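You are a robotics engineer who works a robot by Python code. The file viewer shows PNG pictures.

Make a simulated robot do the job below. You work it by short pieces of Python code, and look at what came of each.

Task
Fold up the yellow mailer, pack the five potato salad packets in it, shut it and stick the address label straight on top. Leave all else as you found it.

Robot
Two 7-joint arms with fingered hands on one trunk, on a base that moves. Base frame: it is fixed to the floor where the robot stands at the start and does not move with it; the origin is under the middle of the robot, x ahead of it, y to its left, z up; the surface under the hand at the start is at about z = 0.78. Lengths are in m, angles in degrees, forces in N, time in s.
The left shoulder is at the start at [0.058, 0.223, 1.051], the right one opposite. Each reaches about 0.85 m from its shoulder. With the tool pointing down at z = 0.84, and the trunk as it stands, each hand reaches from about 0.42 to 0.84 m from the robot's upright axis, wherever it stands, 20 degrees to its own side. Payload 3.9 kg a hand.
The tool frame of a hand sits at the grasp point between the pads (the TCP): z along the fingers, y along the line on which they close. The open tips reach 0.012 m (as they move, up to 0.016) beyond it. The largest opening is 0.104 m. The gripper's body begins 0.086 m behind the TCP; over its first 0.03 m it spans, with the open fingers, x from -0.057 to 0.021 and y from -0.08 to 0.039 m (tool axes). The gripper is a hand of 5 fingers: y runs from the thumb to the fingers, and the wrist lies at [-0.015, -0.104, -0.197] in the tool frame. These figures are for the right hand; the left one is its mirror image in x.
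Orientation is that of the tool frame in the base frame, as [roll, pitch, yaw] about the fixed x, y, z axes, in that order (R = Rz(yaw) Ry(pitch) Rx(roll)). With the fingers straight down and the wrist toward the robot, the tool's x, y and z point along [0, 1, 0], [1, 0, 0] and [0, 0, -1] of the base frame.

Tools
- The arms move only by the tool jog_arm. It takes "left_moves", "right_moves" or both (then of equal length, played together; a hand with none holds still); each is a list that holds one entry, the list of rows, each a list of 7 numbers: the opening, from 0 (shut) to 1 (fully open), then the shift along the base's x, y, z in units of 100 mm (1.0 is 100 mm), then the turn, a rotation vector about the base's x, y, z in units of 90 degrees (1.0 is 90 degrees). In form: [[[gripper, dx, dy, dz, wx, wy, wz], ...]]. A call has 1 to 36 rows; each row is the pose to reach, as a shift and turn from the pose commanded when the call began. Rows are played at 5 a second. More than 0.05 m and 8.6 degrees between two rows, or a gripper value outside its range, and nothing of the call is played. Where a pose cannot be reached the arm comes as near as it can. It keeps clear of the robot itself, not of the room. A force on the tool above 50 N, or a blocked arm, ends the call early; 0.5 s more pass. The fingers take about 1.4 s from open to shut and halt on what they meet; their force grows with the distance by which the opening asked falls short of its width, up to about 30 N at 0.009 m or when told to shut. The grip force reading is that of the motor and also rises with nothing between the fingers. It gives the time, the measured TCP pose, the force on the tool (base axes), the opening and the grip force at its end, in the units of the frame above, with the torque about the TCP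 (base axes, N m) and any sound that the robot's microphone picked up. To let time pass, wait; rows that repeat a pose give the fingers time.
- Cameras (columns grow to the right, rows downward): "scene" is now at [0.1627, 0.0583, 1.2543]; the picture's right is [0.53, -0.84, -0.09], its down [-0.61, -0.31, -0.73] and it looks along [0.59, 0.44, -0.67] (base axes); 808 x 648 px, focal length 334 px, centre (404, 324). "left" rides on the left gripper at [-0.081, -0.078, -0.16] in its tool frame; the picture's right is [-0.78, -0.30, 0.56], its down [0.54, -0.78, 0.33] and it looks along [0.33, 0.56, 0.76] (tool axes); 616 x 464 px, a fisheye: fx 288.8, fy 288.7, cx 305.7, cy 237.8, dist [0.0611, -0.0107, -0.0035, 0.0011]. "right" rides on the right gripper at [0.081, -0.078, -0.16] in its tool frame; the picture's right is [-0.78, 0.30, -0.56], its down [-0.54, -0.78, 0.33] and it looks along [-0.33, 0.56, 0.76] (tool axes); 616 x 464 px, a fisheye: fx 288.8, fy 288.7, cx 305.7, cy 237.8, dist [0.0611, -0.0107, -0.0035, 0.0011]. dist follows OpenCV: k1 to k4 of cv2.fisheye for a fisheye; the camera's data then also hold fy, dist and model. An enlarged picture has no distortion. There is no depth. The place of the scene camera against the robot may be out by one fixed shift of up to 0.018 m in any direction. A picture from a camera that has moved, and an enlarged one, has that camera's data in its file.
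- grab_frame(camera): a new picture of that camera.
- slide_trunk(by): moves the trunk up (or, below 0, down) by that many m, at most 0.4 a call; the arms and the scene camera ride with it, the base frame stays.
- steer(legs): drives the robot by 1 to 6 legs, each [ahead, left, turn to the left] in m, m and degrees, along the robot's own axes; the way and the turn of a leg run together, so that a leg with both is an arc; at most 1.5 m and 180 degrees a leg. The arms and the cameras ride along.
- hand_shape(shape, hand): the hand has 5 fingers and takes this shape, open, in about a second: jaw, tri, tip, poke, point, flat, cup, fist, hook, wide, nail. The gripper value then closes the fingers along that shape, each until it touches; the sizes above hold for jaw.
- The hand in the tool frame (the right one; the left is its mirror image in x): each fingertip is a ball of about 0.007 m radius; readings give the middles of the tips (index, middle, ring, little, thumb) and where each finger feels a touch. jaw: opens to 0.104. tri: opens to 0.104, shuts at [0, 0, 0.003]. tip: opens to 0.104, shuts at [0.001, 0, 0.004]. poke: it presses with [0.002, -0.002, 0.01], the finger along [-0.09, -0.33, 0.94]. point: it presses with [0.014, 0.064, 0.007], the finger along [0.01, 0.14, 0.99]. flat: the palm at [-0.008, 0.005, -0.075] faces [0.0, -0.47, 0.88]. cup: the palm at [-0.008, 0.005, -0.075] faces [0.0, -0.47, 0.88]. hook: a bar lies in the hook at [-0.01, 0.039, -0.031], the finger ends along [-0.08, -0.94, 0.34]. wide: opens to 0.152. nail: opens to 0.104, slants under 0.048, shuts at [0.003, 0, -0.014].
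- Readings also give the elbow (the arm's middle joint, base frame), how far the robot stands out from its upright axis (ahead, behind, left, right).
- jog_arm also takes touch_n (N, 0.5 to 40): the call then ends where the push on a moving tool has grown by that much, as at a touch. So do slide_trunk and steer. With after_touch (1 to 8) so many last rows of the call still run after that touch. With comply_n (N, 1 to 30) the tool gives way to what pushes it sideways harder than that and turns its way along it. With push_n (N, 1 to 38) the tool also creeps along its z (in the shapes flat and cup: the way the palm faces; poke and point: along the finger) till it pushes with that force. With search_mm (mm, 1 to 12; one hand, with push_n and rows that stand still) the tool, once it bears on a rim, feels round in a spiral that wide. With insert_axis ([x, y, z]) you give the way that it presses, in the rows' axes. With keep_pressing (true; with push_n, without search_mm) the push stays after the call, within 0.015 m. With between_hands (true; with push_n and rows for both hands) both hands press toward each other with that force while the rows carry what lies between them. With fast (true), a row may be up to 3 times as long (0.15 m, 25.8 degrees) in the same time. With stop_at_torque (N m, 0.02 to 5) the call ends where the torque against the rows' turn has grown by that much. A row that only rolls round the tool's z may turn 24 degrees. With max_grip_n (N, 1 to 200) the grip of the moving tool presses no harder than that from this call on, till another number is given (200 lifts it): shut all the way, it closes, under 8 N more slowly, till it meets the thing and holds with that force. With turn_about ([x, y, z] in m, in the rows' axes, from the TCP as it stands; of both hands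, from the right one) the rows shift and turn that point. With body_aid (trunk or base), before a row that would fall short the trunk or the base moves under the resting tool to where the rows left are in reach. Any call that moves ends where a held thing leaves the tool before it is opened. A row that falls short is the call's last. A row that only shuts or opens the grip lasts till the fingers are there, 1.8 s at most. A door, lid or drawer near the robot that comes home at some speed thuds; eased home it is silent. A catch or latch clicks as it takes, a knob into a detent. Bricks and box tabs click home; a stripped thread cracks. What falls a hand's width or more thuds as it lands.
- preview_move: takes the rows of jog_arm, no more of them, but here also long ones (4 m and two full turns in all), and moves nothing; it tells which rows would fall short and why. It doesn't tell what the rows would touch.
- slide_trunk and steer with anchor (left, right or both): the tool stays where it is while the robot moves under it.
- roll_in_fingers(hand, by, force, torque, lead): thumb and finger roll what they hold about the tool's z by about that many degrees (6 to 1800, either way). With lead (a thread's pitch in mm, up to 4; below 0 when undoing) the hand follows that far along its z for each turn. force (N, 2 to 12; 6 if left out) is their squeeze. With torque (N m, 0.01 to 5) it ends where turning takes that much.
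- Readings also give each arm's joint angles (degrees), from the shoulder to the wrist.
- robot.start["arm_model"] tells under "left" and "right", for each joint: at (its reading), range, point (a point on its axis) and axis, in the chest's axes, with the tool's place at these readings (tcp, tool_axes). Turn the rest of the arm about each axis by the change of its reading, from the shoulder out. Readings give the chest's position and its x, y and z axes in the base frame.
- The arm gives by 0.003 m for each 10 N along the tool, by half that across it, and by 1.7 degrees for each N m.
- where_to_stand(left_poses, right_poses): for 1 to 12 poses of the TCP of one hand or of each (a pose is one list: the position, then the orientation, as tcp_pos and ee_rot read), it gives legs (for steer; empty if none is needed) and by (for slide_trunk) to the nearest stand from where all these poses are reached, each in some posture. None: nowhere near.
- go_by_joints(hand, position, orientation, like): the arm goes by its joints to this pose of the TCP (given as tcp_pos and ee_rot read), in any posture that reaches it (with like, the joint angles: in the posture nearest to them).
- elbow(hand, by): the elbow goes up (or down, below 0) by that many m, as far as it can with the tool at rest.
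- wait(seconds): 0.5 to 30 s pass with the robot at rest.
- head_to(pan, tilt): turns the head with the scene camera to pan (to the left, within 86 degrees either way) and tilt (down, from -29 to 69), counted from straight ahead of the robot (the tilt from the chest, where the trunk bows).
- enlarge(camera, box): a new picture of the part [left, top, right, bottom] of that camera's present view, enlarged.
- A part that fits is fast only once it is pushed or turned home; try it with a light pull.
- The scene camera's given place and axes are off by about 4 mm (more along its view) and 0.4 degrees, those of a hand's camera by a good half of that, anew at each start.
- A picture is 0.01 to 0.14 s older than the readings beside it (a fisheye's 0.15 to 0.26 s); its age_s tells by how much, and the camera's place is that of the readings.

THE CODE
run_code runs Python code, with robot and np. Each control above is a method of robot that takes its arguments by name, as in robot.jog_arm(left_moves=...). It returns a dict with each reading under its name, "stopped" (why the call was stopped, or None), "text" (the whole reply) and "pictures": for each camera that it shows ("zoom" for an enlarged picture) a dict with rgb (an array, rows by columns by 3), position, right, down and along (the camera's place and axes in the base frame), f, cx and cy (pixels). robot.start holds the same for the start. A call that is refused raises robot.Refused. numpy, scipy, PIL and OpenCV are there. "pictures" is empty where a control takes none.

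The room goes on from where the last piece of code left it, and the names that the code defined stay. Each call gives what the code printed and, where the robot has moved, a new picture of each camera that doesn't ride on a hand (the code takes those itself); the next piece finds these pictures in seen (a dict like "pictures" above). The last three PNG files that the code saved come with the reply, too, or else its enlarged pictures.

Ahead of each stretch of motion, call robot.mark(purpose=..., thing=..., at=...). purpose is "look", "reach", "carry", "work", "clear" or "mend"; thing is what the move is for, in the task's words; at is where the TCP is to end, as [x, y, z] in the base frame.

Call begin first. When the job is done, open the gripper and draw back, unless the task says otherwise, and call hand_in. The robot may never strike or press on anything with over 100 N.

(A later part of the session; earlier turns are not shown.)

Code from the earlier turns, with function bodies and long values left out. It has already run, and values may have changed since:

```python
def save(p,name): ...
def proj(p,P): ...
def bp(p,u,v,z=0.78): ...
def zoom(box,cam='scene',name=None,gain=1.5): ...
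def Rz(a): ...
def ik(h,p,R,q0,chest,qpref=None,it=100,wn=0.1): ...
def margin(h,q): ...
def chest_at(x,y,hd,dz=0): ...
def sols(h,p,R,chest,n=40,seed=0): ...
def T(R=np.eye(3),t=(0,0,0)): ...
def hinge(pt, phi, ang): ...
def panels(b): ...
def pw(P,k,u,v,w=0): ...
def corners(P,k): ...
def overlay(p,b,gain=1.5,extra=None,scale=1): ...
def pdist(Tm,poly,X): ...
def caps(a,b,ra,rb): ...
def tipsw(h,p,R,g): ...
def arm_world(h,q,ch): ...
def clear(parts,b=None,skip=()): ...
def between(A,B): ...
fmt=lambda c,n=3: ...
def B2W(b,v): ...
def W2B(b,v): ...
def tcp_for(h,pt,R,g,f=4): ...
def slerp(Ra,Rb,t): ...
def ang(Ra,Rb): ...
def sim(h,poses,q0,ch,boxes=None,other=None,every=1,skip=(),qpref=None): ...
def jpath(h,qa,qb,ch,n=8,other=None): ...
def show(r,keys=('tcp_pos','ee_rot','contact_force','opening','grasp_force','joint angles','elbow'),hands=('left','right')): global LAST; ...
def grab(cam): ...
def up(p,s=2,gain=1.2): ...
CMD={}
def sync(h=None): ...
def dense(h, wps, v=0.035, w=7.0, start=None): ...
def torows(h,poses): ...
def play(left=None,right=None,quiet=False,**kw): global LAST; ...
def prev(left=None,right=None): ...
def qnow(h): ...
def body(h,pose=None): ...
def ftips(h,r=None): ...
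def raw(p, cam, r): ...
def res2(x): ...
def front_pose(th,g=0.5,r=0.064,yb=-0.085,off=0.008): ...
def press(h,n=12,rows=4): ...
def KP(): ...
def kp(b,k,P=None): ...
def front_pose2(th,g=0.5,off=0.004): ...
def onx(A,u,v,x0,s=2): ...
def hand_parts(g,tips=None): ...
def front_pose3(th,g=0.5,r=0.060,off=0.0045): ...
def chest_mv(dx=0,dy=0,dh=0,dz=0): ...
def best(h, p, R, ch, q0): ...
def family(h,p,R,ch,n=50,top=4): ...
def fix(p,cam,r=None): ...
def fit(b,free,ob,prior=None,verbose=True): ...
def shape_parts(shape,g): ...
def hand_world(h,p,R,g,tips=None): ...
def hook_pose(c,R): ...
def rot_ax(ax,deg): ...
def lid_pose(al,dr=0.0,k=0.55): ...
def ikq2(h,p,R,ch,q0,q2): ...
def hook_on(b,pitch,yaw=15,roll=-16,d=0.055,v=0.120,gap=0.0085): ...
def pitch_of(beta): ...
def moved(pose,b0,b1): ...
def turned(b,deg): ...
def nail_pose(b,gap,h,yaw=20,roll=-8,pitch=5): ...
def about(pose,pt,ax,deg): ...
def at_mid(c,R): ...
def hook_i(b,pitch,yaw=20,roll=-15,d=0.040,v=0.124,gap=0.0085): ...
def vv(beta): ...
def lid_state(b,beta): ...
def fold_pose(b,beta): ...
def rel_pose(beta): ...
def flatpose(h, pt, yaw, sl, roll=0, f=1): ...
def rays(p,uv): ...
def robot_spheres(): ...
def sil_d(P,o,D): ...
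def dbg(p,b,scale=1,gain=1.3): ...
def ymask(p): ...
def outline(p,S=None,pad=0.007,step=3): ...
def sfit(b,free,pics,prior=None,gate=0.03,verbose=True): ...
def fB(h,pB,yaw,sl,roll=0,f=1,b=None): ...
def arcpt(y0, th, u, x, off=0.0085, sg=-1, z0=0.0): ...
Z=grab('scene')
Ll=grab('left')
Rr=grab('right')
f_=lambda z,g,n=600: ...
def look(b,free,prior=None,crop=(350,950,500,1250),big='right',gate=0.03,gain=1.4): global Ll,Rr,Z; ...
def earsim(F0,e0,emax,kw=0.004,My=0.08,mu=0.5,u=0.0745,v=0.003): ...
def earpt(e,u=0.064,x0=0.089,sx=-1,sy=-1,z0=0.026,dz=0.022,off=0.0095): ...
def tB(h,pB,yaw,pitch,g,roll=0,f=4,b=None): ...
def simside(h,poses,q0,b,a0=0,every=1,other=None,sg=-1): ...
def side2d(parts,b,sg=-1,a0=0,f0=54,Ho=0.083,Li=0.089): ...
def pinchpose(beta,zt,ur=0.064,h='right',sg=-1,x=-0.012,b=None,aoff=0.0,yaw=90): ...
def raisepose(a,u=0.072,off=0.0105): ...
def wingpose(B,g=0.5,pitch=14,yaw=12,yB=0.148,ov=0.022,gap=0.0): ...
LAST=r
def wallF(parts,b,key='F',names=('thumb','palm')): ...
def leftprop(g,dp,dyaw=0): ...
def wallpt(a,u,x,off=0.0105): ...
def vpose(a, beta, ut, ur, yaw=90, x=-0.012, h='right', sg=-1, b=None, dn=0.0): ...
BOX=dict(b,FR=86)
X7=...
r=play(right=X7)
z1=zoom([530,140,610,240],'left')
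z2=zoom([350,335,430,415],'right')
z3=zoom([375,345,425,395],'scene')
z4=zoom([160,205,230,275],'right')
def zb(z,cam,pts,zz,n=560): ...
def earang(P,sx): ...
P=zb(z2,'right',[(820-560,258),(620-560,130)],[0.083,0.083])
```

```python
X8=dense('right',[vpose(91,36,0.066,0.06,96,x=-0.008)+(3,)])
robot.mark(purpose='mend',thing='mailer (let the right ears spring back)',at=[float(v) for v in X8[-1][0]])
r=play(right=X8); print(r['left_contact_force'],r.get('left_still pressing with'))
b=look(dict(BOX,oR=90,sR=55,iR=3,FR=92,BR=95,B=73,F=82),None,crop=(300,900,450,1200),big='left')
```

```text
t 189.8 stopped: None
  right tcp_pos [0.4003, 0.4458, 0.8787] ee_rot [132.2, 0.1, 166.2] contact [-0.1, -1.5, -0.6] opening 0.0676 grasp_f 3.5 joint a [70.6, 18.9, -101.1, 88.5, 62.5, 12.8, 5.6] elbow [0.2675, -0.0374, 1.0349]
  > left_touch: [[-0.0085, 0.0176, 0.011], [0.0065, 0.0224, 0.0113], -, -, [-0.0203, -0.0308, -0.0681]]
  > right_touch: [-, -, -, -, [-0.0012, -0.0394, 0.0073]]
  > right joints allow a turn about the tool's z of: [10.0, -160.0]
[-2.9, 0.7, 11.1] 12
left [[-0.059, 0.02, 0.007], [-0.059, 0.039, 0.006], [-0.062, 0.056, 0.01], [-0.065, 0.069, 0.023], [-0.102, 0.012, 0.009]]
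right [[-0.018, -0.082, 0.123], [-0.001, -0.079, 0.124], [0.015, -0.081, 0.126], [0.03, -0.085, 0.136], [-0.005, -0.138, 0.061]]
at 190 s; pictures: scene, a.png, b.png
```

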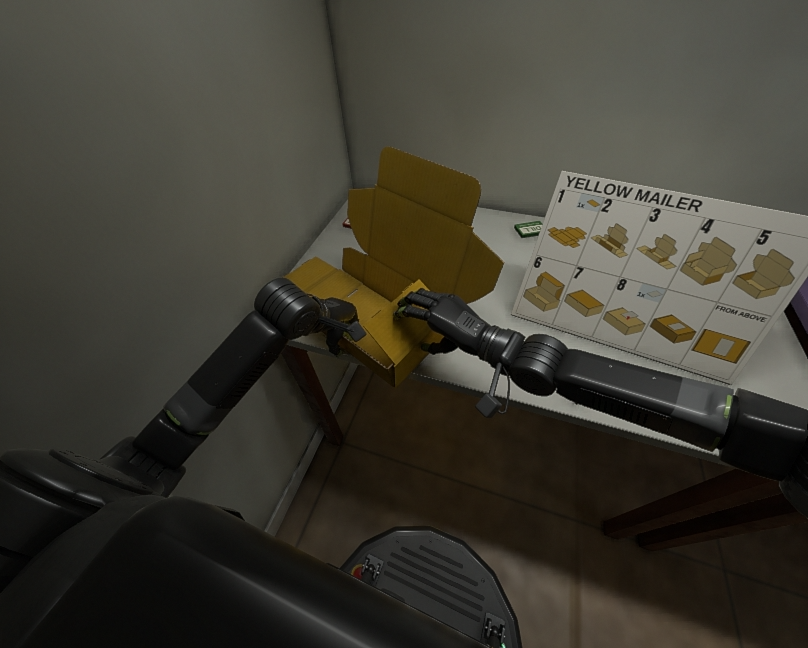

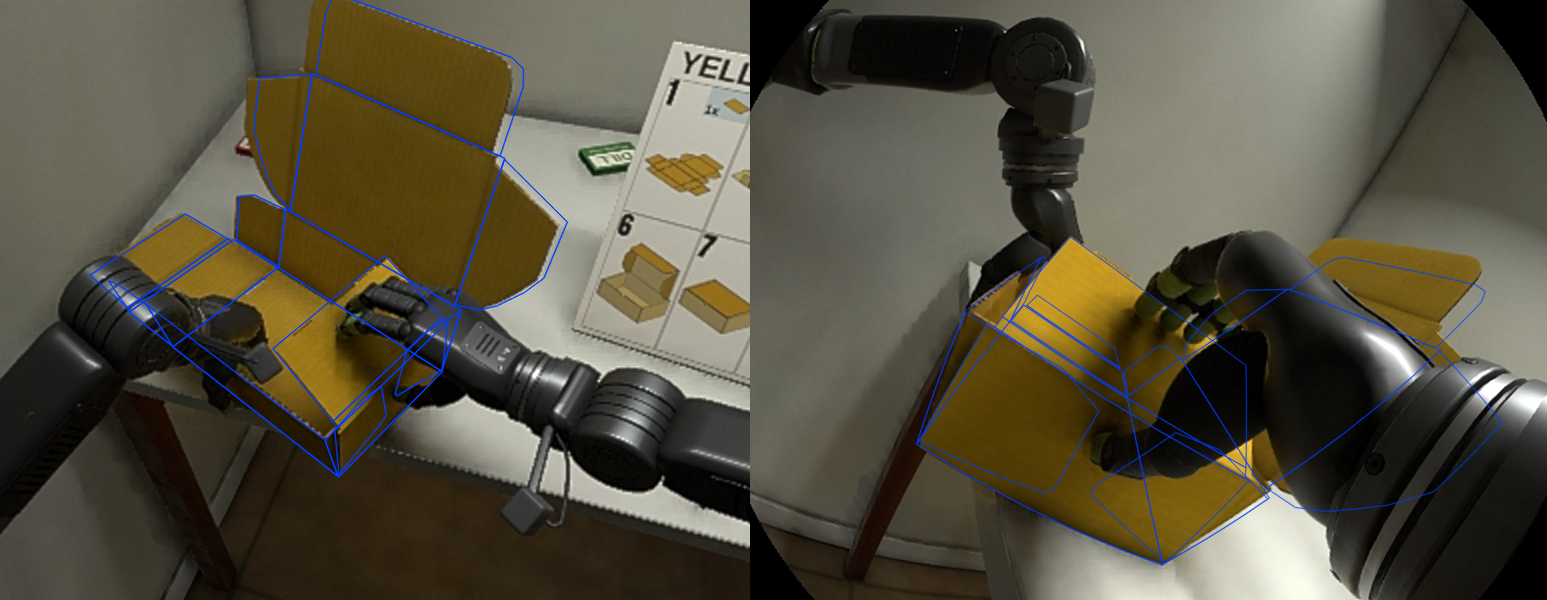

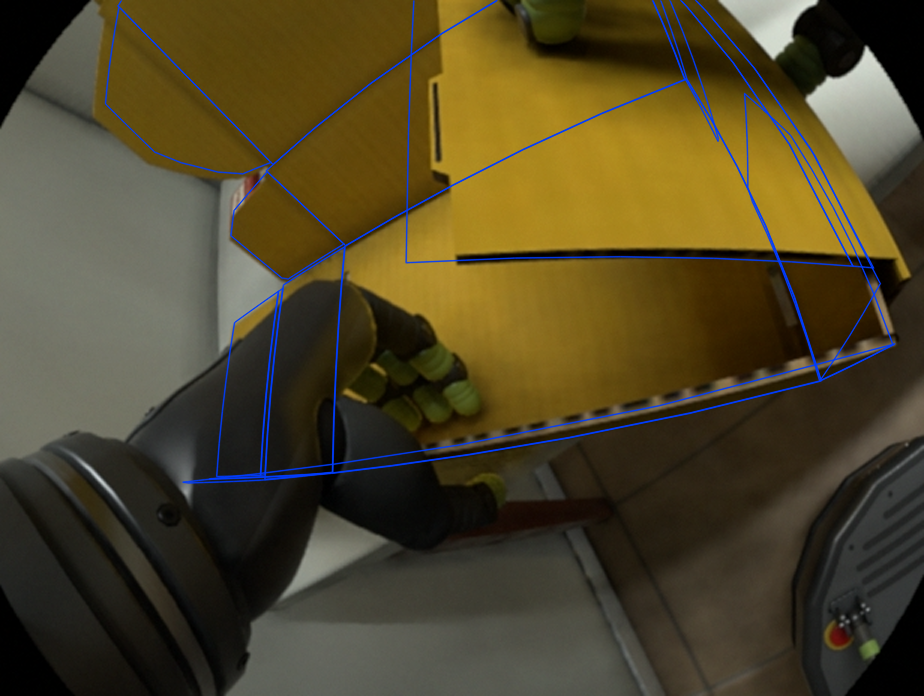

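```python
z2=zoom([350,330,430,410],'right'); z4=zoom([150,205,220,275],'right')
save(np.hstack([f_(z2,2,560),f_(z4,2,560)]),'a.png')
b=fit(dict(BOX,F=82,oR=88,sR=55),['F','oR','sR'],[(Ll,1.5,{'FtR':(895,340),'oRF':(900,268),'iRF':(456,258)}),(Rr,797/616,{'oRF':(980-750,320),'iRF':(1071-750,238),'oRB':(1262-750,487)})])
```

```text
fit {'F': '82.4±0.9', 'oR': '85.1±0.7', 'sR': '63.4±1.3'}
  res mm FtR:0.4 oRF:2.7 iRF:2.8 oRF:2.3 iRF:1.4 oRB:3.7
at 190 s; pictures: a.png
```

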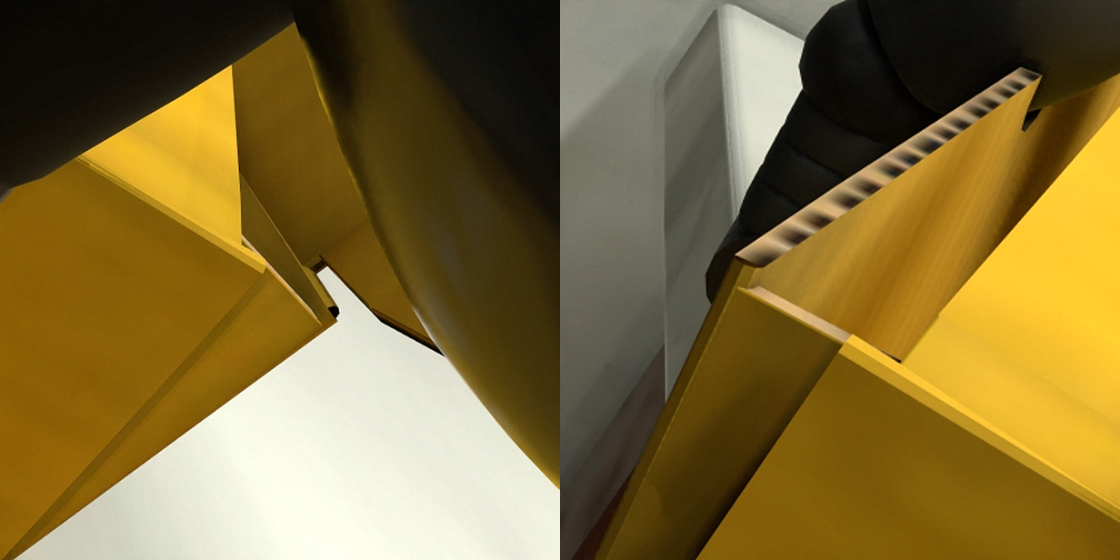

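```python
P=zb(z2,'right',[(322,322),(243,241)],[0.0775,0.081]); print('back ear',np.round(P,4).tolist(),earang(P,-1))
P=zb(z2,'right',[(265,272),(75,157)],[0.083,0.083]); print(' wall top',np.round(P,4).tolist(),earang(P,-1))
P=zb(z4,'right',[(742-560,290),(845-560,342)],[0.078,0.0795]); print('front ear (right cam)',np.round(P,4).tolist(),earang(P,1))
P=zb(z4,'right',[(847-560,342),(1120-560,518)],[0.083,0.083]); print(' wall top',np.round(P,4).tolist(),earang(P,1))
bb=sfit(dict(BOX,oR=85,sR=60,B=77,F=82,FR=90,BR=95),['B','lid'],[Z,Ll,Rr],prior={'lid':3})
```

```text
back ear [[0.1111, -0.117, 0.0775], [0.0928, -0.1157, 0.081]] 94.0026554186546
 wall top [[0.0887, -0.1264, 0.083], [0.0539, -0.1274, 0.083]] 88.42358644762382
front ear (right cam) [[-0.0926, -0.1181, 0.078], [-0.0834, -0.1197, 0.0795]] 80.47080769279523
 wall top [[-0.0825, -0.1283, 0.083], [-0.0569, -0.1295, 0.083]] 87.34859664132728
sfit {'B': '76.7±0.8', 'lid': '-1.5±1.3'} n [180, 471, 166] med 1.8 in2mm 52%
at 190 s; pictures: none, as the robot has not moved
```

```python
d=Rz(BOX['yaw'])@np.array([0,0.004,0]); BOX=dict(BOX,x=BOX['x']+d[0],y=BOX['y']+d[1],F=82,B=76,lid=-2,oR=90,FR=90,BR=92)
X9=dense('right',[vpose(92,38,0.066,0.06,96,x=-0.008)+(2,),vpose(92,25,0.066,0.061,96,x=-0.008)+(2,),vpose(91,12,0.064,0.062,96,x=-0.008)+(2,),vpose(90,0,0.061,0.063,95,x=-0.008)+(2,)])
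robot.mark(purpose='work',thing='mailer (roll the right wall over the ears)',at=[float(v) for v in X9[-1][0]])
r=play(right=X9); print(r['left_contact_force'],r.get('left_still pressing with'))
b=look(dict(BOX,sR=85,iR=5),None,crop=(300,900,450,1200),big='left')
z2=zoom([345,335,425,415],'right'); z4=zoom([155,200,225,270],'right'); z1=zoom([530,140,610,240],'left')
save(np.hstack([f_(z2,2,500),f_(z4,2,500),f_(z1,2,500)]),'b.png')
```

```text
[right off target by 9.4 mm 1.5 deg -> resync]
t 192.3 stopped: stopped in row 8 (right hand): the held thing left the tool; the commanded pose is now the measured one
  right tcp_pos [0.4061, 0.4613, 0.8711] ee_rot [154.7, 0.5, 165.2] contact [-1.0, -2.7, 5.0] opening 0.065 grasp_f 0.1 joint a [78.9, 11.9, -99.6, 87.5, 66.1, -15.2, 11.1] elbow [0.2959, -0.0016, 1.0749]
  > left_touch: [[-0.0083, 0.0192, 0.0112], [0.0072, 0.0224, 0.0116], -, -, [-0.0184, -0.031, -0.0674]]
  > right_touch: [-, [-0.0111, 0.0379, 0.0125], -, -, [-0.0009, -0.0348, 0.0063]]
  > right joints allow a turn about the tool's z of: [100.0, 0.0]
  > stopped in row 8 (right hand): the held thing left the tool; the commanded pose is now the measured one
[-2.7, 0.7, 11.3] 12
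left [[-0.058, 0.017, 0.006], [-0.059, 0.035, 0.007], [-0.062, 0.052, 0.01], [-0.065, 0.065, 0.023], [-0.102, 0.008, 0.01]]
right [[-0.018, -0.061, 0.102], [-0.001, -0.059, 0.101], [0.015, -0.059, 0.106], [0.029, -0.061, 0.117], [-0.006, -0.133, 0.067]]
at 192 s; pictures: scene, a.png, b.png
```

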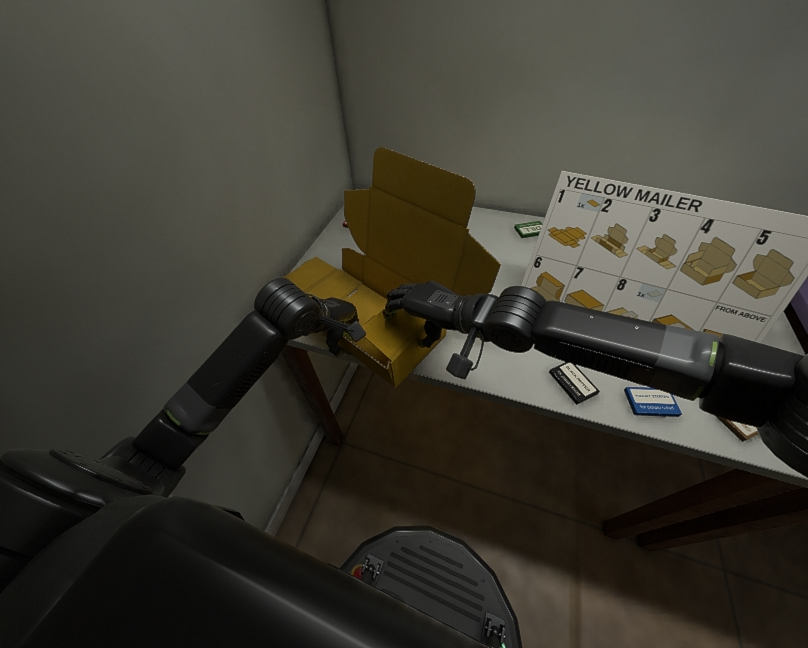

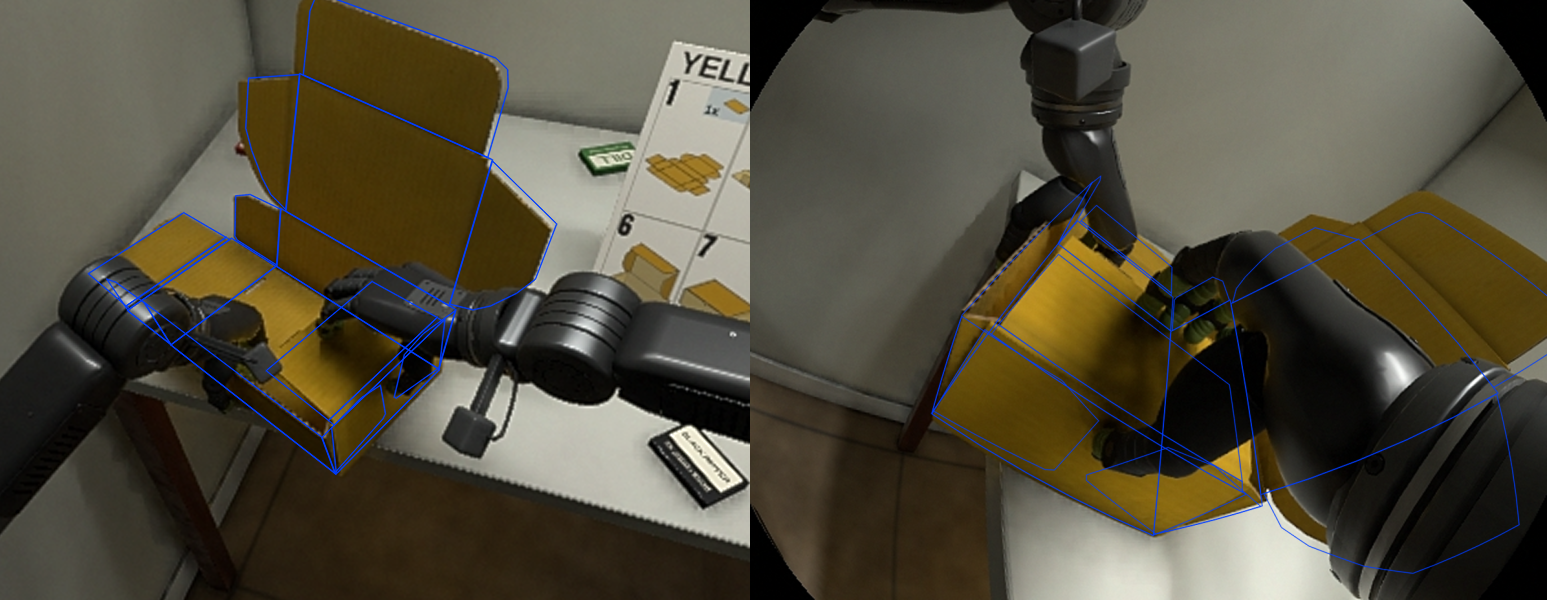

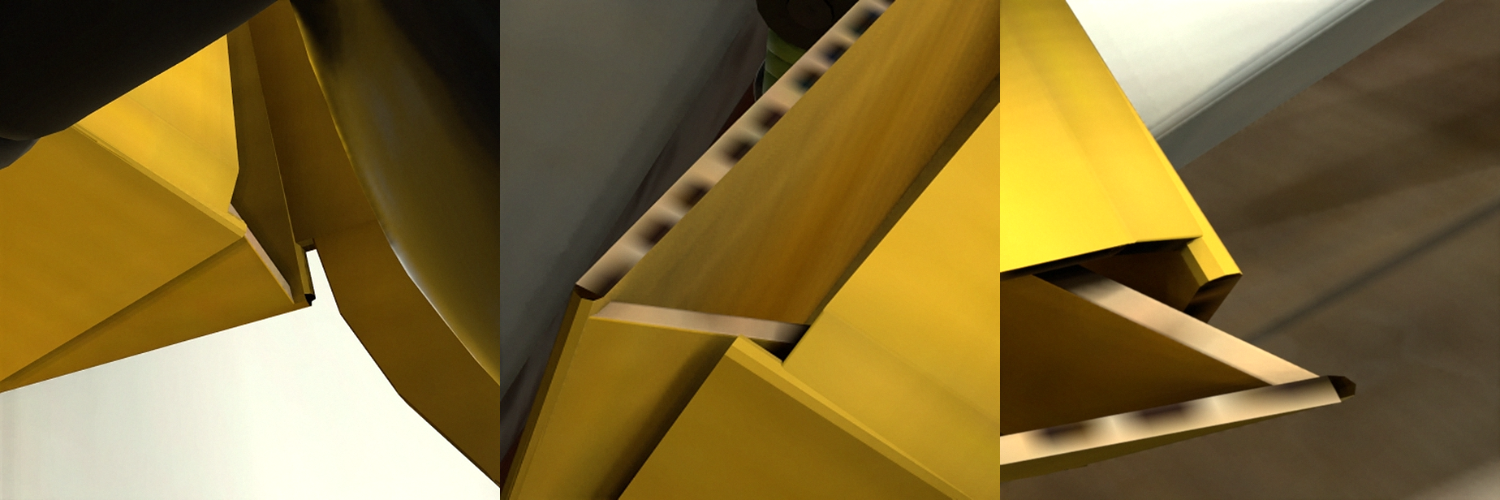

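```python
def ears(z2,p2,z4,p4,n=500):
    P=zb(z2,'right',p2,[0.078,0.081],n); print('back ear',np.round(P,4).tolist(),'%.0f'%earang(P,-1))
    P=zb(z4,'right',p4,[0.078,0.0795],n); print('front ear',np.round(P,4).tolist(),'%.0f'%earang(P,1))
ears(z2,[(295,300),(232,207)],z4,[(595-500,310),(805-500,332)])
sync('right'); print(CMD['right'][2],LAST['right_opening'],LAST['right_fingertips'])
X10=dense('right',[vpose(87,4,0.064,0.064,95,x=-0.008)+(3,)])
print([round(p[2],2) for p in X10],np.round(W2B(BOX,X10[-1][0])-W2B(BOX,CMD['right'][0]),4))
robot.mark(purpose='work',thing='mailer (roll the right wall over the ears)',at=[float(v) for v in X10[-1][0]])
r=play(right=X10)
def ends():
    global z2,z4,z1
    Rr=grab('right'); Ll=grab('left')
    def box(p,X,w):
        u,v=proj(p,np.array([X]))[0]; u=np.clip(u,w,616-w); v=np.clip(v,w,464-w); return [u-w,v-w,u+w,v+w]
    z2=zoom(box(Rr,B2W(BOX,(0.085,-0.122,0.08)),36),'right'); z4=zoom(box(Rr,B2W(BOX,(-0.082,-0.122,0.08)),36),'right'); z1=zoom(box(Ll,B2W(BOX,(-0.078,-0.115,0.08)),50),'left')
    save(np.hstack([f_(z2,2,500),f_(z4,2,500),f_(z1,2,500)]),'b.png')
    print('right',np.round([W2B(BOX,t) for t in ftips('right')],3).tolist())
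ends()
```

```text
back ear [[0.1055, -0.1206, 0.078], [0.089, -0.1143, 0.081]] 111
front ear [[-0.0929, -0.1223, 0.078], [-0.0782, -0.1118, 0.0795]] 126
0.6285076277558922 0.065 [[0.005, 0.0394, 0.0031], [-0.0114, 0.039, 0.0041], [-0.0277, 0.0398, -0.0004], [-0.0411, 0.0419, -0.0119], [-0.0002, -0.0418, 0.0036]]
[0.63, 0.63, 0.63] [-0.0018 -0.0074 -0.0051]
t 193.5 stopped: None
  right tcp_pos [0.4032, 0.4532, 0.8689] ee_rot [154.4, 0.0, 165.3] contact [0.7, 0.2, 7.0] opening 0.0676 grasp_f 0.0 joint a [78.3, 13.1, -99.8, 88.5, 66.1, -14.4, 10.8] elbow [0.2924, -0.0062, 1.0755]
  > left_touch: [[-0.0091, 0.0185, 0.0114], [0.0072, 0.0221, 0.0104], -, -, [-0.0189, -0.031, -0.0662]]
  > right_touch: [-, [-0.0125, 0.0446, 0.012], -, -, -]
  > right joints allow a turn about the tool's z of: [100.0, 0.0]
right [[-0.018, -0.07, 0.1], [-0.002, -0.064, 0.101], [0.015, -0.068, 0.103], [0.029, -0.07, 0.115], [-0.007, -0.142, 0.065]]
at 194 s; pictures: scene, b.png
```

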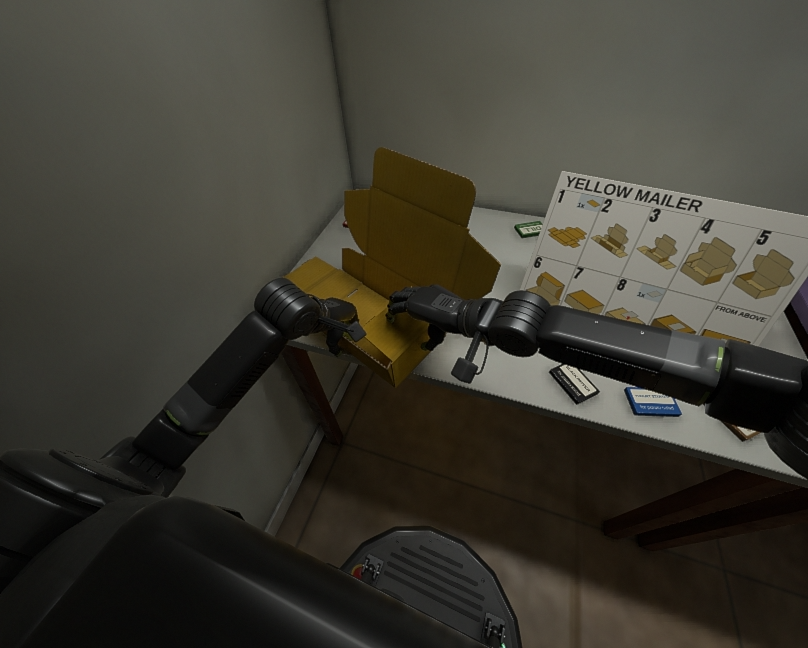

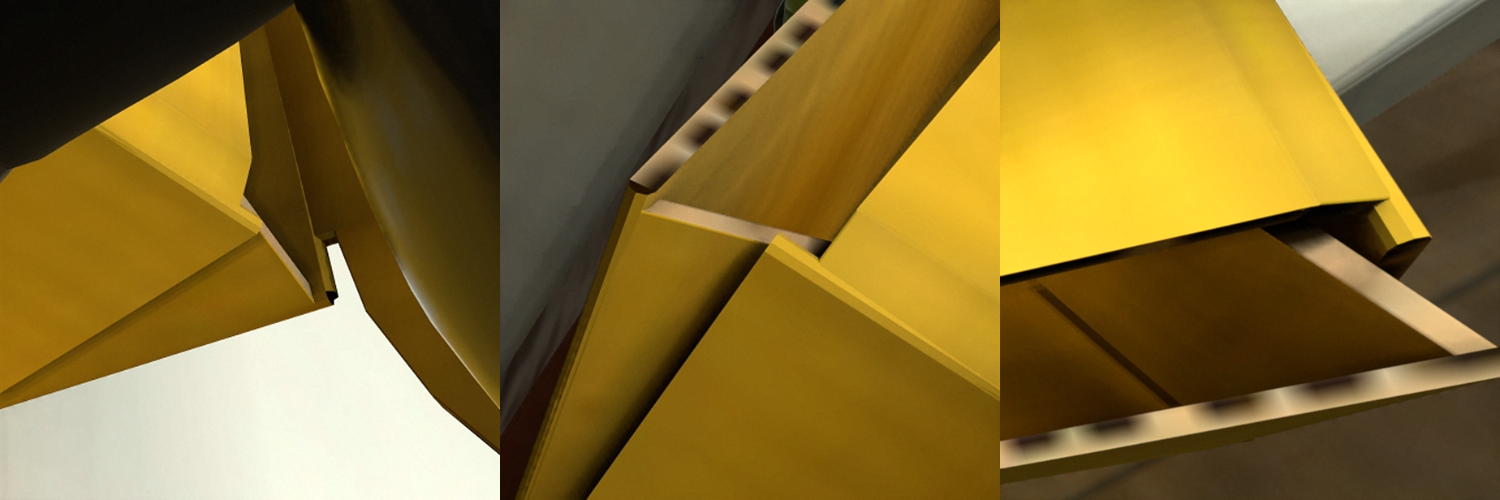

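```python
X11=dense('right',[vpose(87,26,0.065,0.062,95,x=-0.008)+(3,)])
robot.mark(purpose='mend',thing='mailer (let the right ears spring back)',at=[float(v) for v in X11[-1][0]])
r=play(right=X11); ends(); import shutil; shutil.copy('b.png','a.png')
X12=dense('right',[vpose(87,14,0.064,0.063,95,x=-0.008)+(2,),vpose(87,2,0.061,0.064,95,x=-0.008)+(2,),vpose(87,-8,0.058,0.064,95,x=-0.008)+(2,)])
robot.mark(purpose='work',thing='mailer (roll the right wall over the ears)',at=[float(v) for v in X12[-1][0]])
r=play(right=X12); ends()
```

```text
t 194.8 stopped: None
  right tcp_pos [0.4002, 0.4449, 0.8744] ee_rot [138.6, -0.1, 165.2] contact [0.2, -1.3, 0.7] opening 0.0642 grasp_f 0.0 joint a [69.1, 18.9, -96.3, 90.3, 59.0, 1.5, 8.0] elbow [0.2689, -0.0406, 1.0284]
  > left_touch: [[-0.0092, 0.0176, 0.0114], [0.0066, 0.0222, 0.0115], -, -, [-0.0201, -0.0311, -0.0678]]
  > right_touch: [-, -, -, -, [-0.0012, -0.0372, 0.0067]]
  > right joints allow a turn about the tool's z of: [0.0, -140.0]
right [[-0.017, -0.084, 0.115], [-0.001, -0.085, 0.112], [0.016, -0.082, 0.118], [0.03, -0.088, 0.128], [-0.007, -0.143, 0.061]]
t 196.6 stopped: None
  right tcp_pos [0.4033, 0.454, 0.8638] ee_rot [159.3, 0.1, 165.0] contact [-0.9, -1.9, 12.8] opening 0.066 grasp_f 0.0 joint a [81.3, 10.6, -102.2, 86.8, 69.8, -17.9, 10.7] elbow [0.2974, 0.0069, 1.0907]
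  > left_touch: [[-0.0085, 0.019, 0.0114], [0.0067, 0.022, 0.0112], -, -, [-0.0188, -0.0312, -0.0675]]
  > right_touch: [[0.0075, 0.0404, 0.0102], [-0.0098, 0.0416, 0.012], -, -, -]
  > right joints allow a turn about the tool's z of: [0.0, 0.0]
right [[-0.018, -0.068, 0.091], [-0.002, -0.065, 0.093], [0.015, -0.065, 0.096], [0.029, -0.068, 0.107], [-0.007, -0.142, 0.064]]
at 197 s; pictures: scene, a.png, b.png
```

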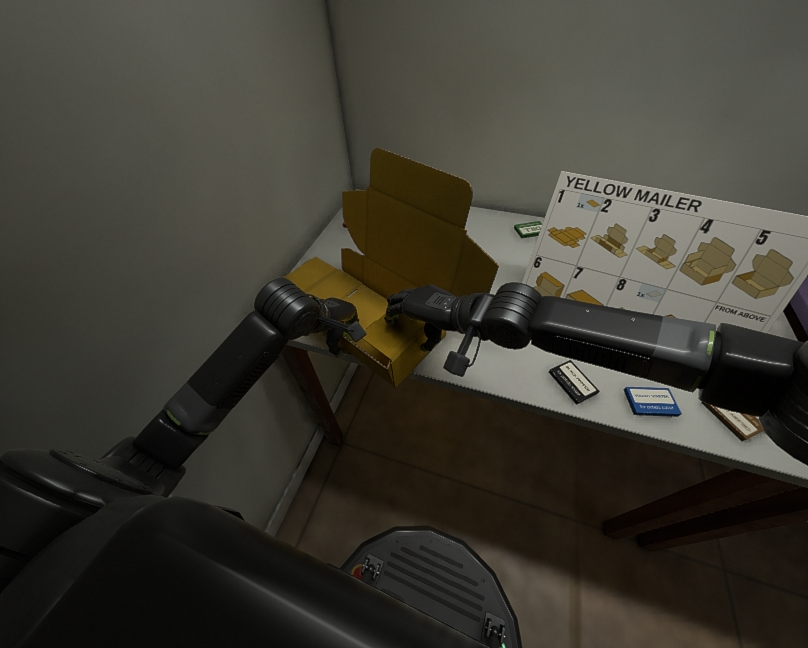

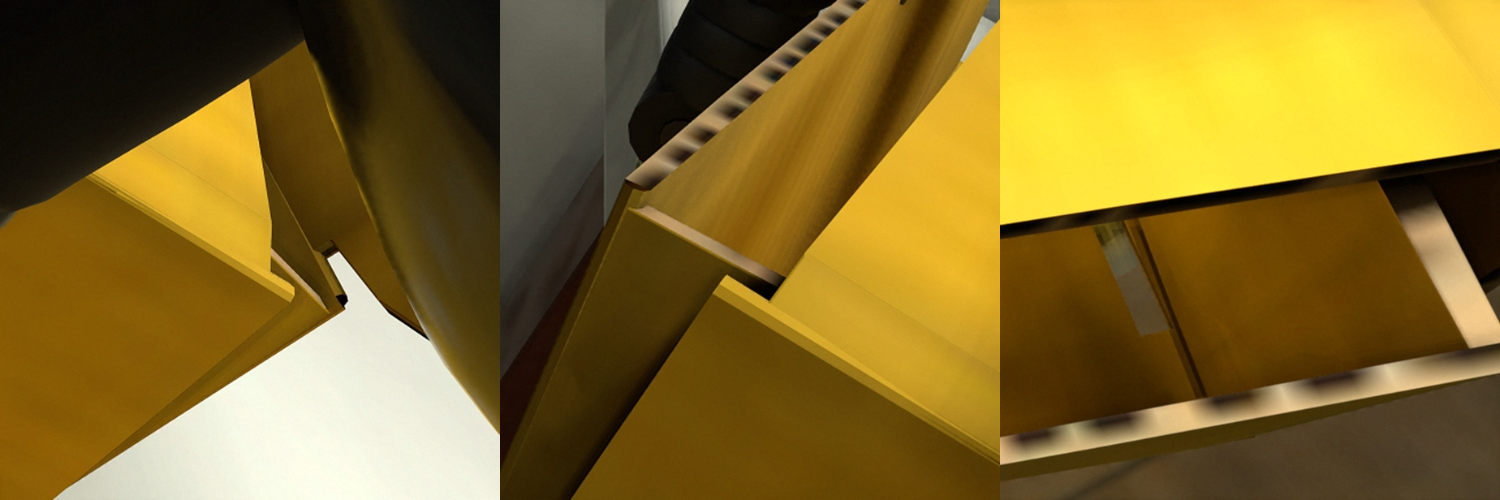

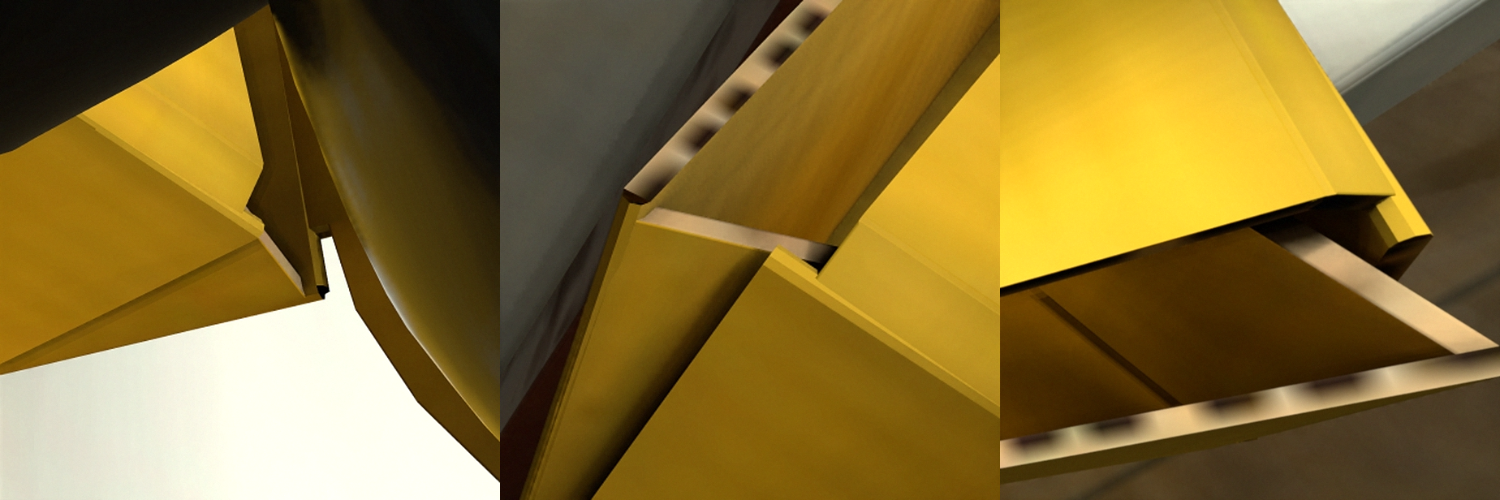

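```python
sync('left'); pL,RL,gL=CMD['left']; piv=ftips('left')[:2].mean(0); ax=Rz(BOX['yaw'])@np.array([0,1,0])
LP=[about((pL,RL,gL),piv,ax,d) for d in (1.8,3.6,5.4,5.4)]
robot.mark(purpose='work',thing='mailer (front wall upright)',at=[float(v) for v in LP[-1][0]])
r=play(left=LP,push_n=12,keep_pressing=True); print('right',r['right_contact_force']); ends(); shutil.copy('b.png','a.png')
X13=dense('right',[vpose(87,-16,0.055,0.064,95,x=-0.008)+(3,),vpose(87,-24,0.052,0.064,95,x=-0.008)+(3,)])
robot.mark(purpose='work',thing='mailer (roll the right wall over the ears)',at=[float(v) for v in X13[-1][0]])
r=play(right=X13); print(r['left_contact_force']); ends()
```

```text
[left off target by 2.3 mm 0.7 deg -> resync]
t 198.0 stopped: None
  left tcp_pos [0.3814, 0.5899, 0.7977] ee_rot [-172.6, -4.3, 89.4] contact [-3.0, -0.5, 12.8] opening 0.031 grasp_f 0.8 joint a [10.6, 37.5, -8.0, 116.0, 27.3, -86.9, 19.5] elbow [0.0411, 0.6924, 0.9035]
  > left_touch: [[-0.0086, 0.0193, 0.0114], -, -, -, [-0.0031, -0.0278, -0.0591]]
  > right_touch: [-, [-0.008, 0.0401, 0.012], -, -, -]
  > left joints allow a turn about the tool's z of: [200.0, -70.0]
right [0.2, -1.4, 14.0]
right [[-0.019, -0.067, 0.09], [-0.002, -0.065, 0.091], [0.014, -0.064, 0.095], [0.029, -0.066, 0.106], [-0.007, -0.141, 0.062]]
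  [right off target by 18.3 mm 2.7 deg -> resync]
t 199.7 stopped: None
  right tcp_pos [0.4022, 0.4575, 0.8626] ee_rot [165.6, 0.1, 165.0] contact [-1.0, -6.2, 32.9] opening 0.0605 grasp_f 0.1 joint a [84.7, 7.0, -103.5, 83.9, 76.8, -23.6, 8.1] elbow [0.3039, 0.0252, 1.1079]
  > left_touch: [[-0.0084, 0.0189, 0.0115], -, -, -, [-0.0033, -0.0278, -0.0591]]
  > right_touch: [[0.0088, 0.0396, 0.0104], [-0.0082, 0.0378, 0.0103], -, -, -]
  > right joints allow a turn about the tool's z of: [0.0, 0.0]
[-0.9, 1.8, 11.6]
right [[-0.021, -0.067, 0.085], [-0.004, -0.064, 0.087], [0.014, -0.064, 0.089], [0.027, -0.064, 0.101], [-0.008, -0.137, 0.068]]
at 200 s; pictures: scene, a.png, b.png
```

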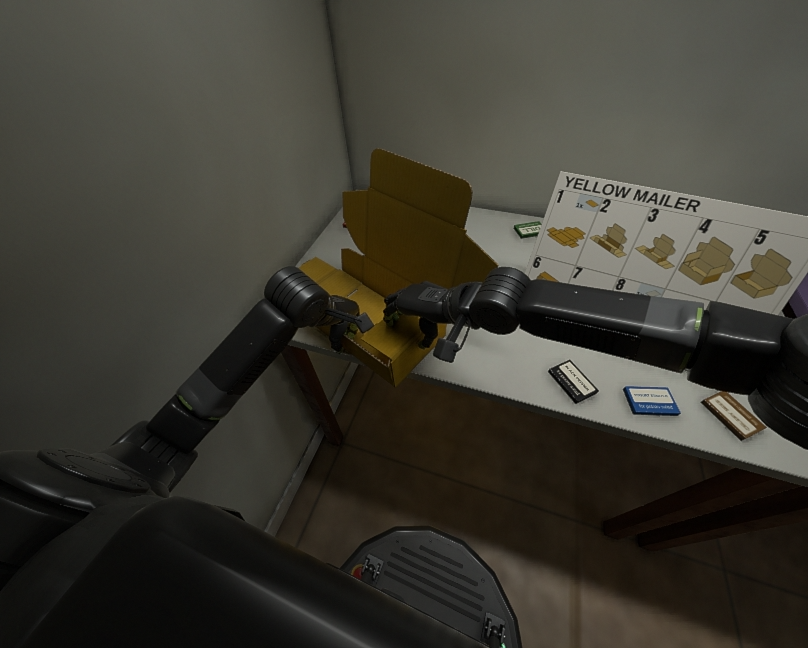

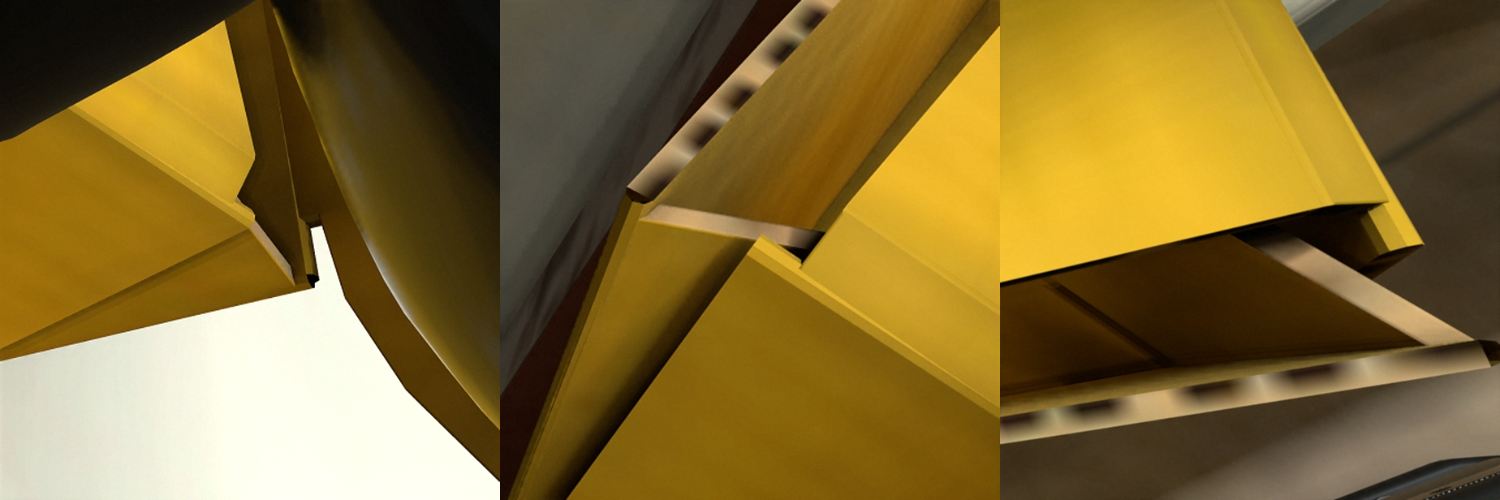

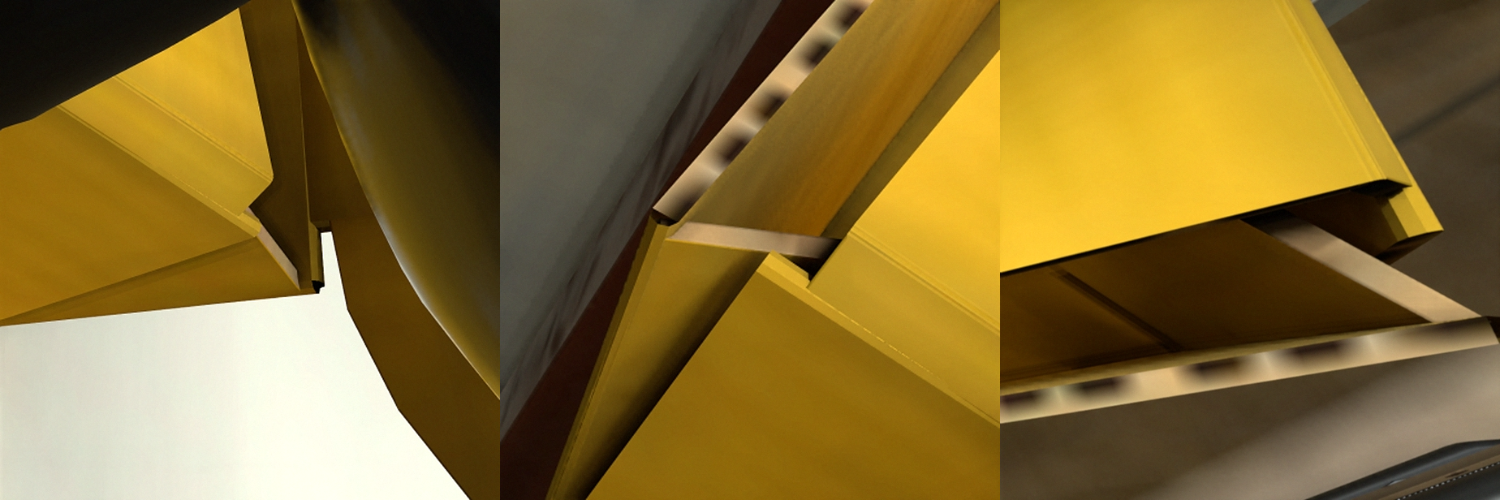

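```python
CMD['right']=X13[-1]
X14=dense('right',[vpose(87,-5,0.06,0.063,95,x=-0.008)+(2,),vpose(87,20,0.064,0.062,95,x=-0.008)+(3,)])
robot.mark(purpose='mend',thing='mailer (let the right ears spring back)',at=[float(v) for v in X14[-1][0]])
r=play(right=X14); print(r['left_contact_force']); 
b=look(dict(BOX,oR=87,sR=40,iR=40,B=80),None,crop=(300,900,450,1200),big='left'); shutil.copy('b.png','c.png'); ends()
```

```text
t 201.3 stopped: None
  right tcp_pos [0.4004, 0.4493, 0.8699] ee_rot [142.5, -0.4, 165.0] contact [-0.2, -0.8, -0.9] opening 0.0686 grasp_f 0.1 joint a [70.1, 17.6, -95.7, 90.2, 58.5, -3.6, 9.8] elbow [0.2744, -0.0305, 1.0344]
  > left_touch: [[-0.0091, 0.0177, 0.0113], -, -, -, [-0.002, -0.027, -0.0614]]
  > right_touch: [-, -, -, -, [-0.001, -0.0378, 0.0071]]
  > right joints allow a turn about the tool's z of: [60.0, -130.0]
[-0.5, -1.9, 12.5]
left [[-0.059, 0.018, 0.009], [-0.06, 0.034, 0.01], [-0.071, 0.049, 0.014], [-0.07, 0.063, 0.027], [-0.096, 0.008, 0.014]]
right [[-0.019, -0.077, 0.108], [-0.003, -0.076, 0.108], [0.014, -0.076, 0.111], [0.029, -0.081, 0.123], [-0.008, -0.144, 0.058]]
right [[-0.019, -0.077, 0.108], [-0.003, -0.076, 0.108], [0.014, -0.076, 0.111], [0.029, -0.081, 0.123], [-0.008, -0.144, 0.058]]
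at 201 s; pictures: scene, a.png, c.png, b.png
```

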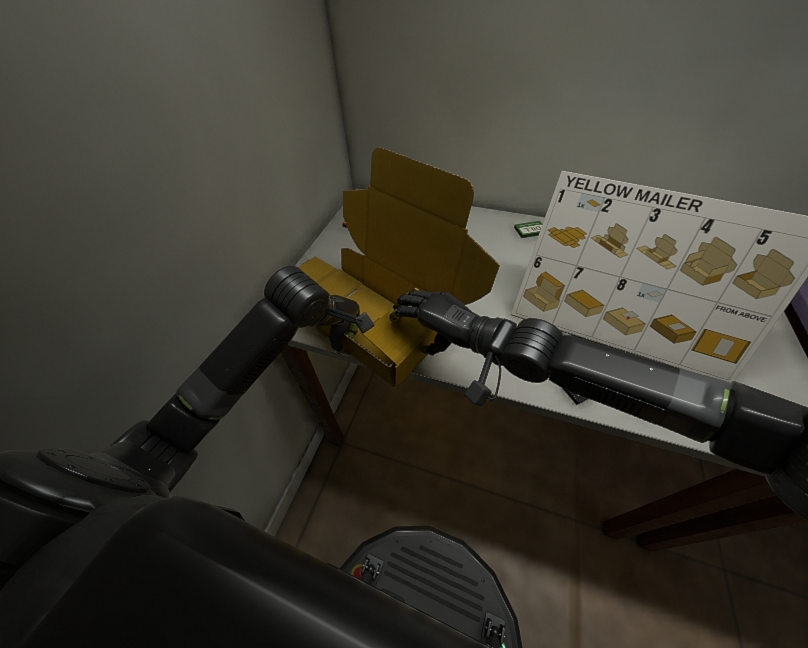

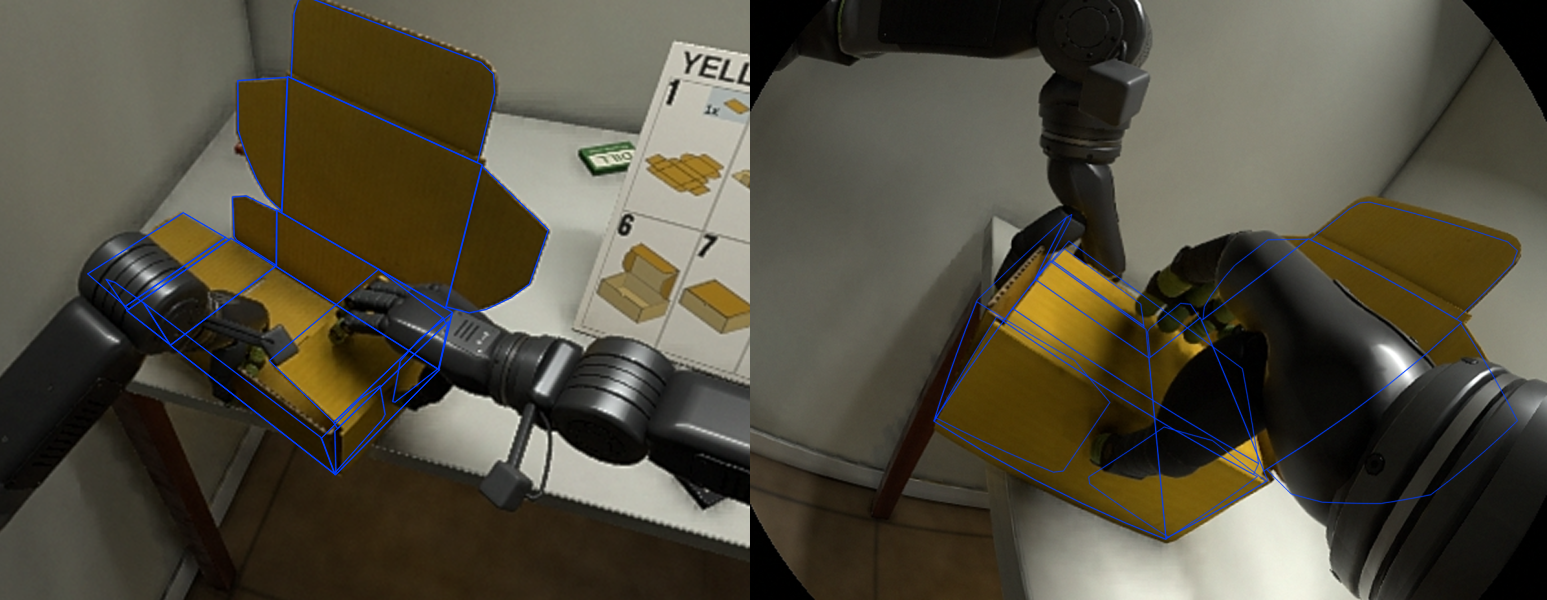

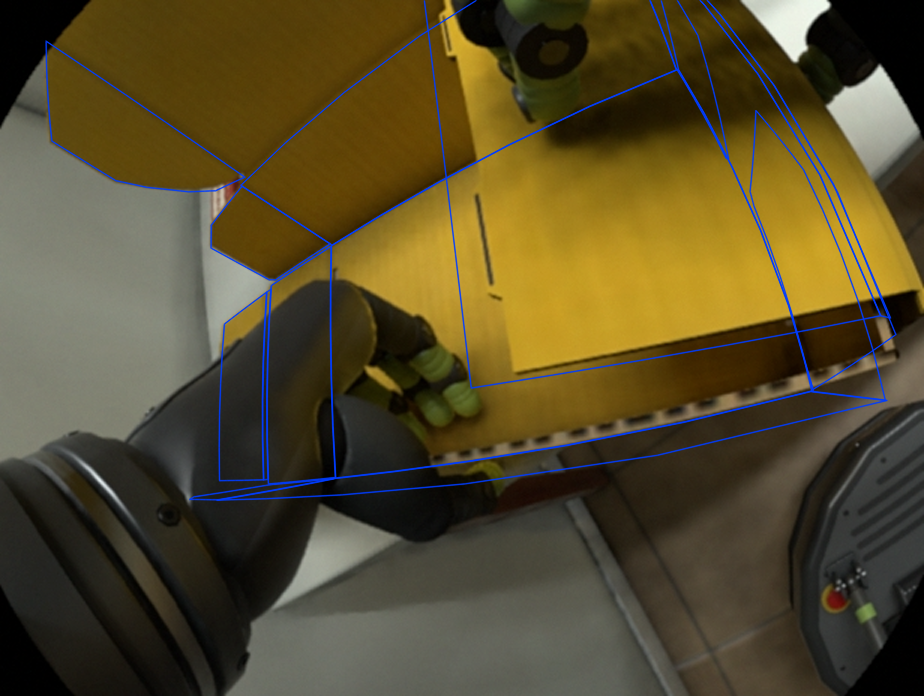

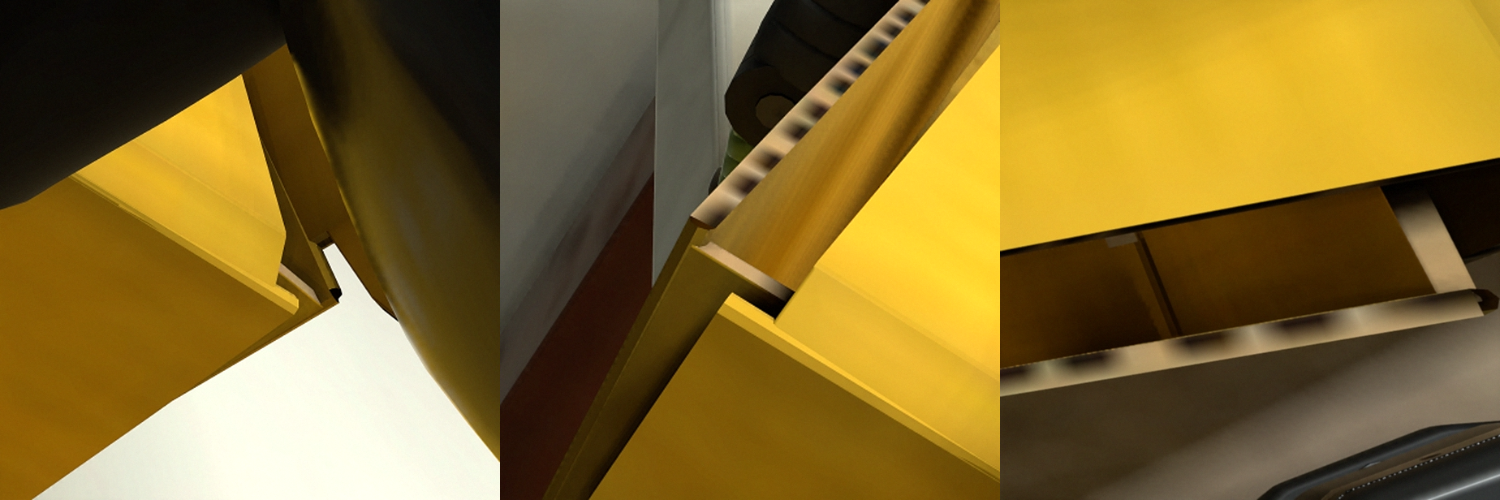

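```python
BOX=dict(BOX,F=87,B=81)
X15=dense('right',[vpose(89.5,17,0.063,0.063,95,x=-0.008)+(2,),vpose(89,2,0.06,0.064,95,x=-0.008)+(2,),vpose(88.5,-12,0.056,0.064,95,x=-0.008)+(2,),vpose(88,-22,0.052,0.064,95,x=-0.008)+(2,)])
robot.mark(purpose='work',thing='mailer (roll the right wall over the ears)',at=[float(v) for v in X15[-1][0]])
r=play(right=X15); print(r['left_contact_force']); ends()
```

```text
t 203.4 stopped: None
  right tcp_pos [0.4024, 0.4542, 0.8427] ee_rot [167.6, -0.4, 165.0] contact [0.0, -0.1, 2.1] opening 0.0571 grasp_f 3.6 joint a [86.0, 5.8, -107.5, 82.7, 79.0, -21.9, 8.3] elbow [0.3073, 0.0352, 1.1106]
  > left_touch: [[-0.0086, 0.0172, 0.0118], -, -, -, [-0.0014, -0.0277, -0.061]]
  > right_touch: [[0.0064, 0.0326, 0.0077], [-0.0065, 0.0359, 0.0115], -, -, [0.0001, -0.0289, 0.0052]]
  > right joints allow a turn about the tool's z of: [0.0, 0.0]
[-0.3, -1.4, 13.0]
right [[-0.019, -0.069, 0.063], [-0.003, -0.067, 0.064], [0.014, -0.07, 0.066], [0.029, -0.071, 0.078], [-0.008, -0.138, 0.049]]
at 204 s; pictures: scene, b.png
```

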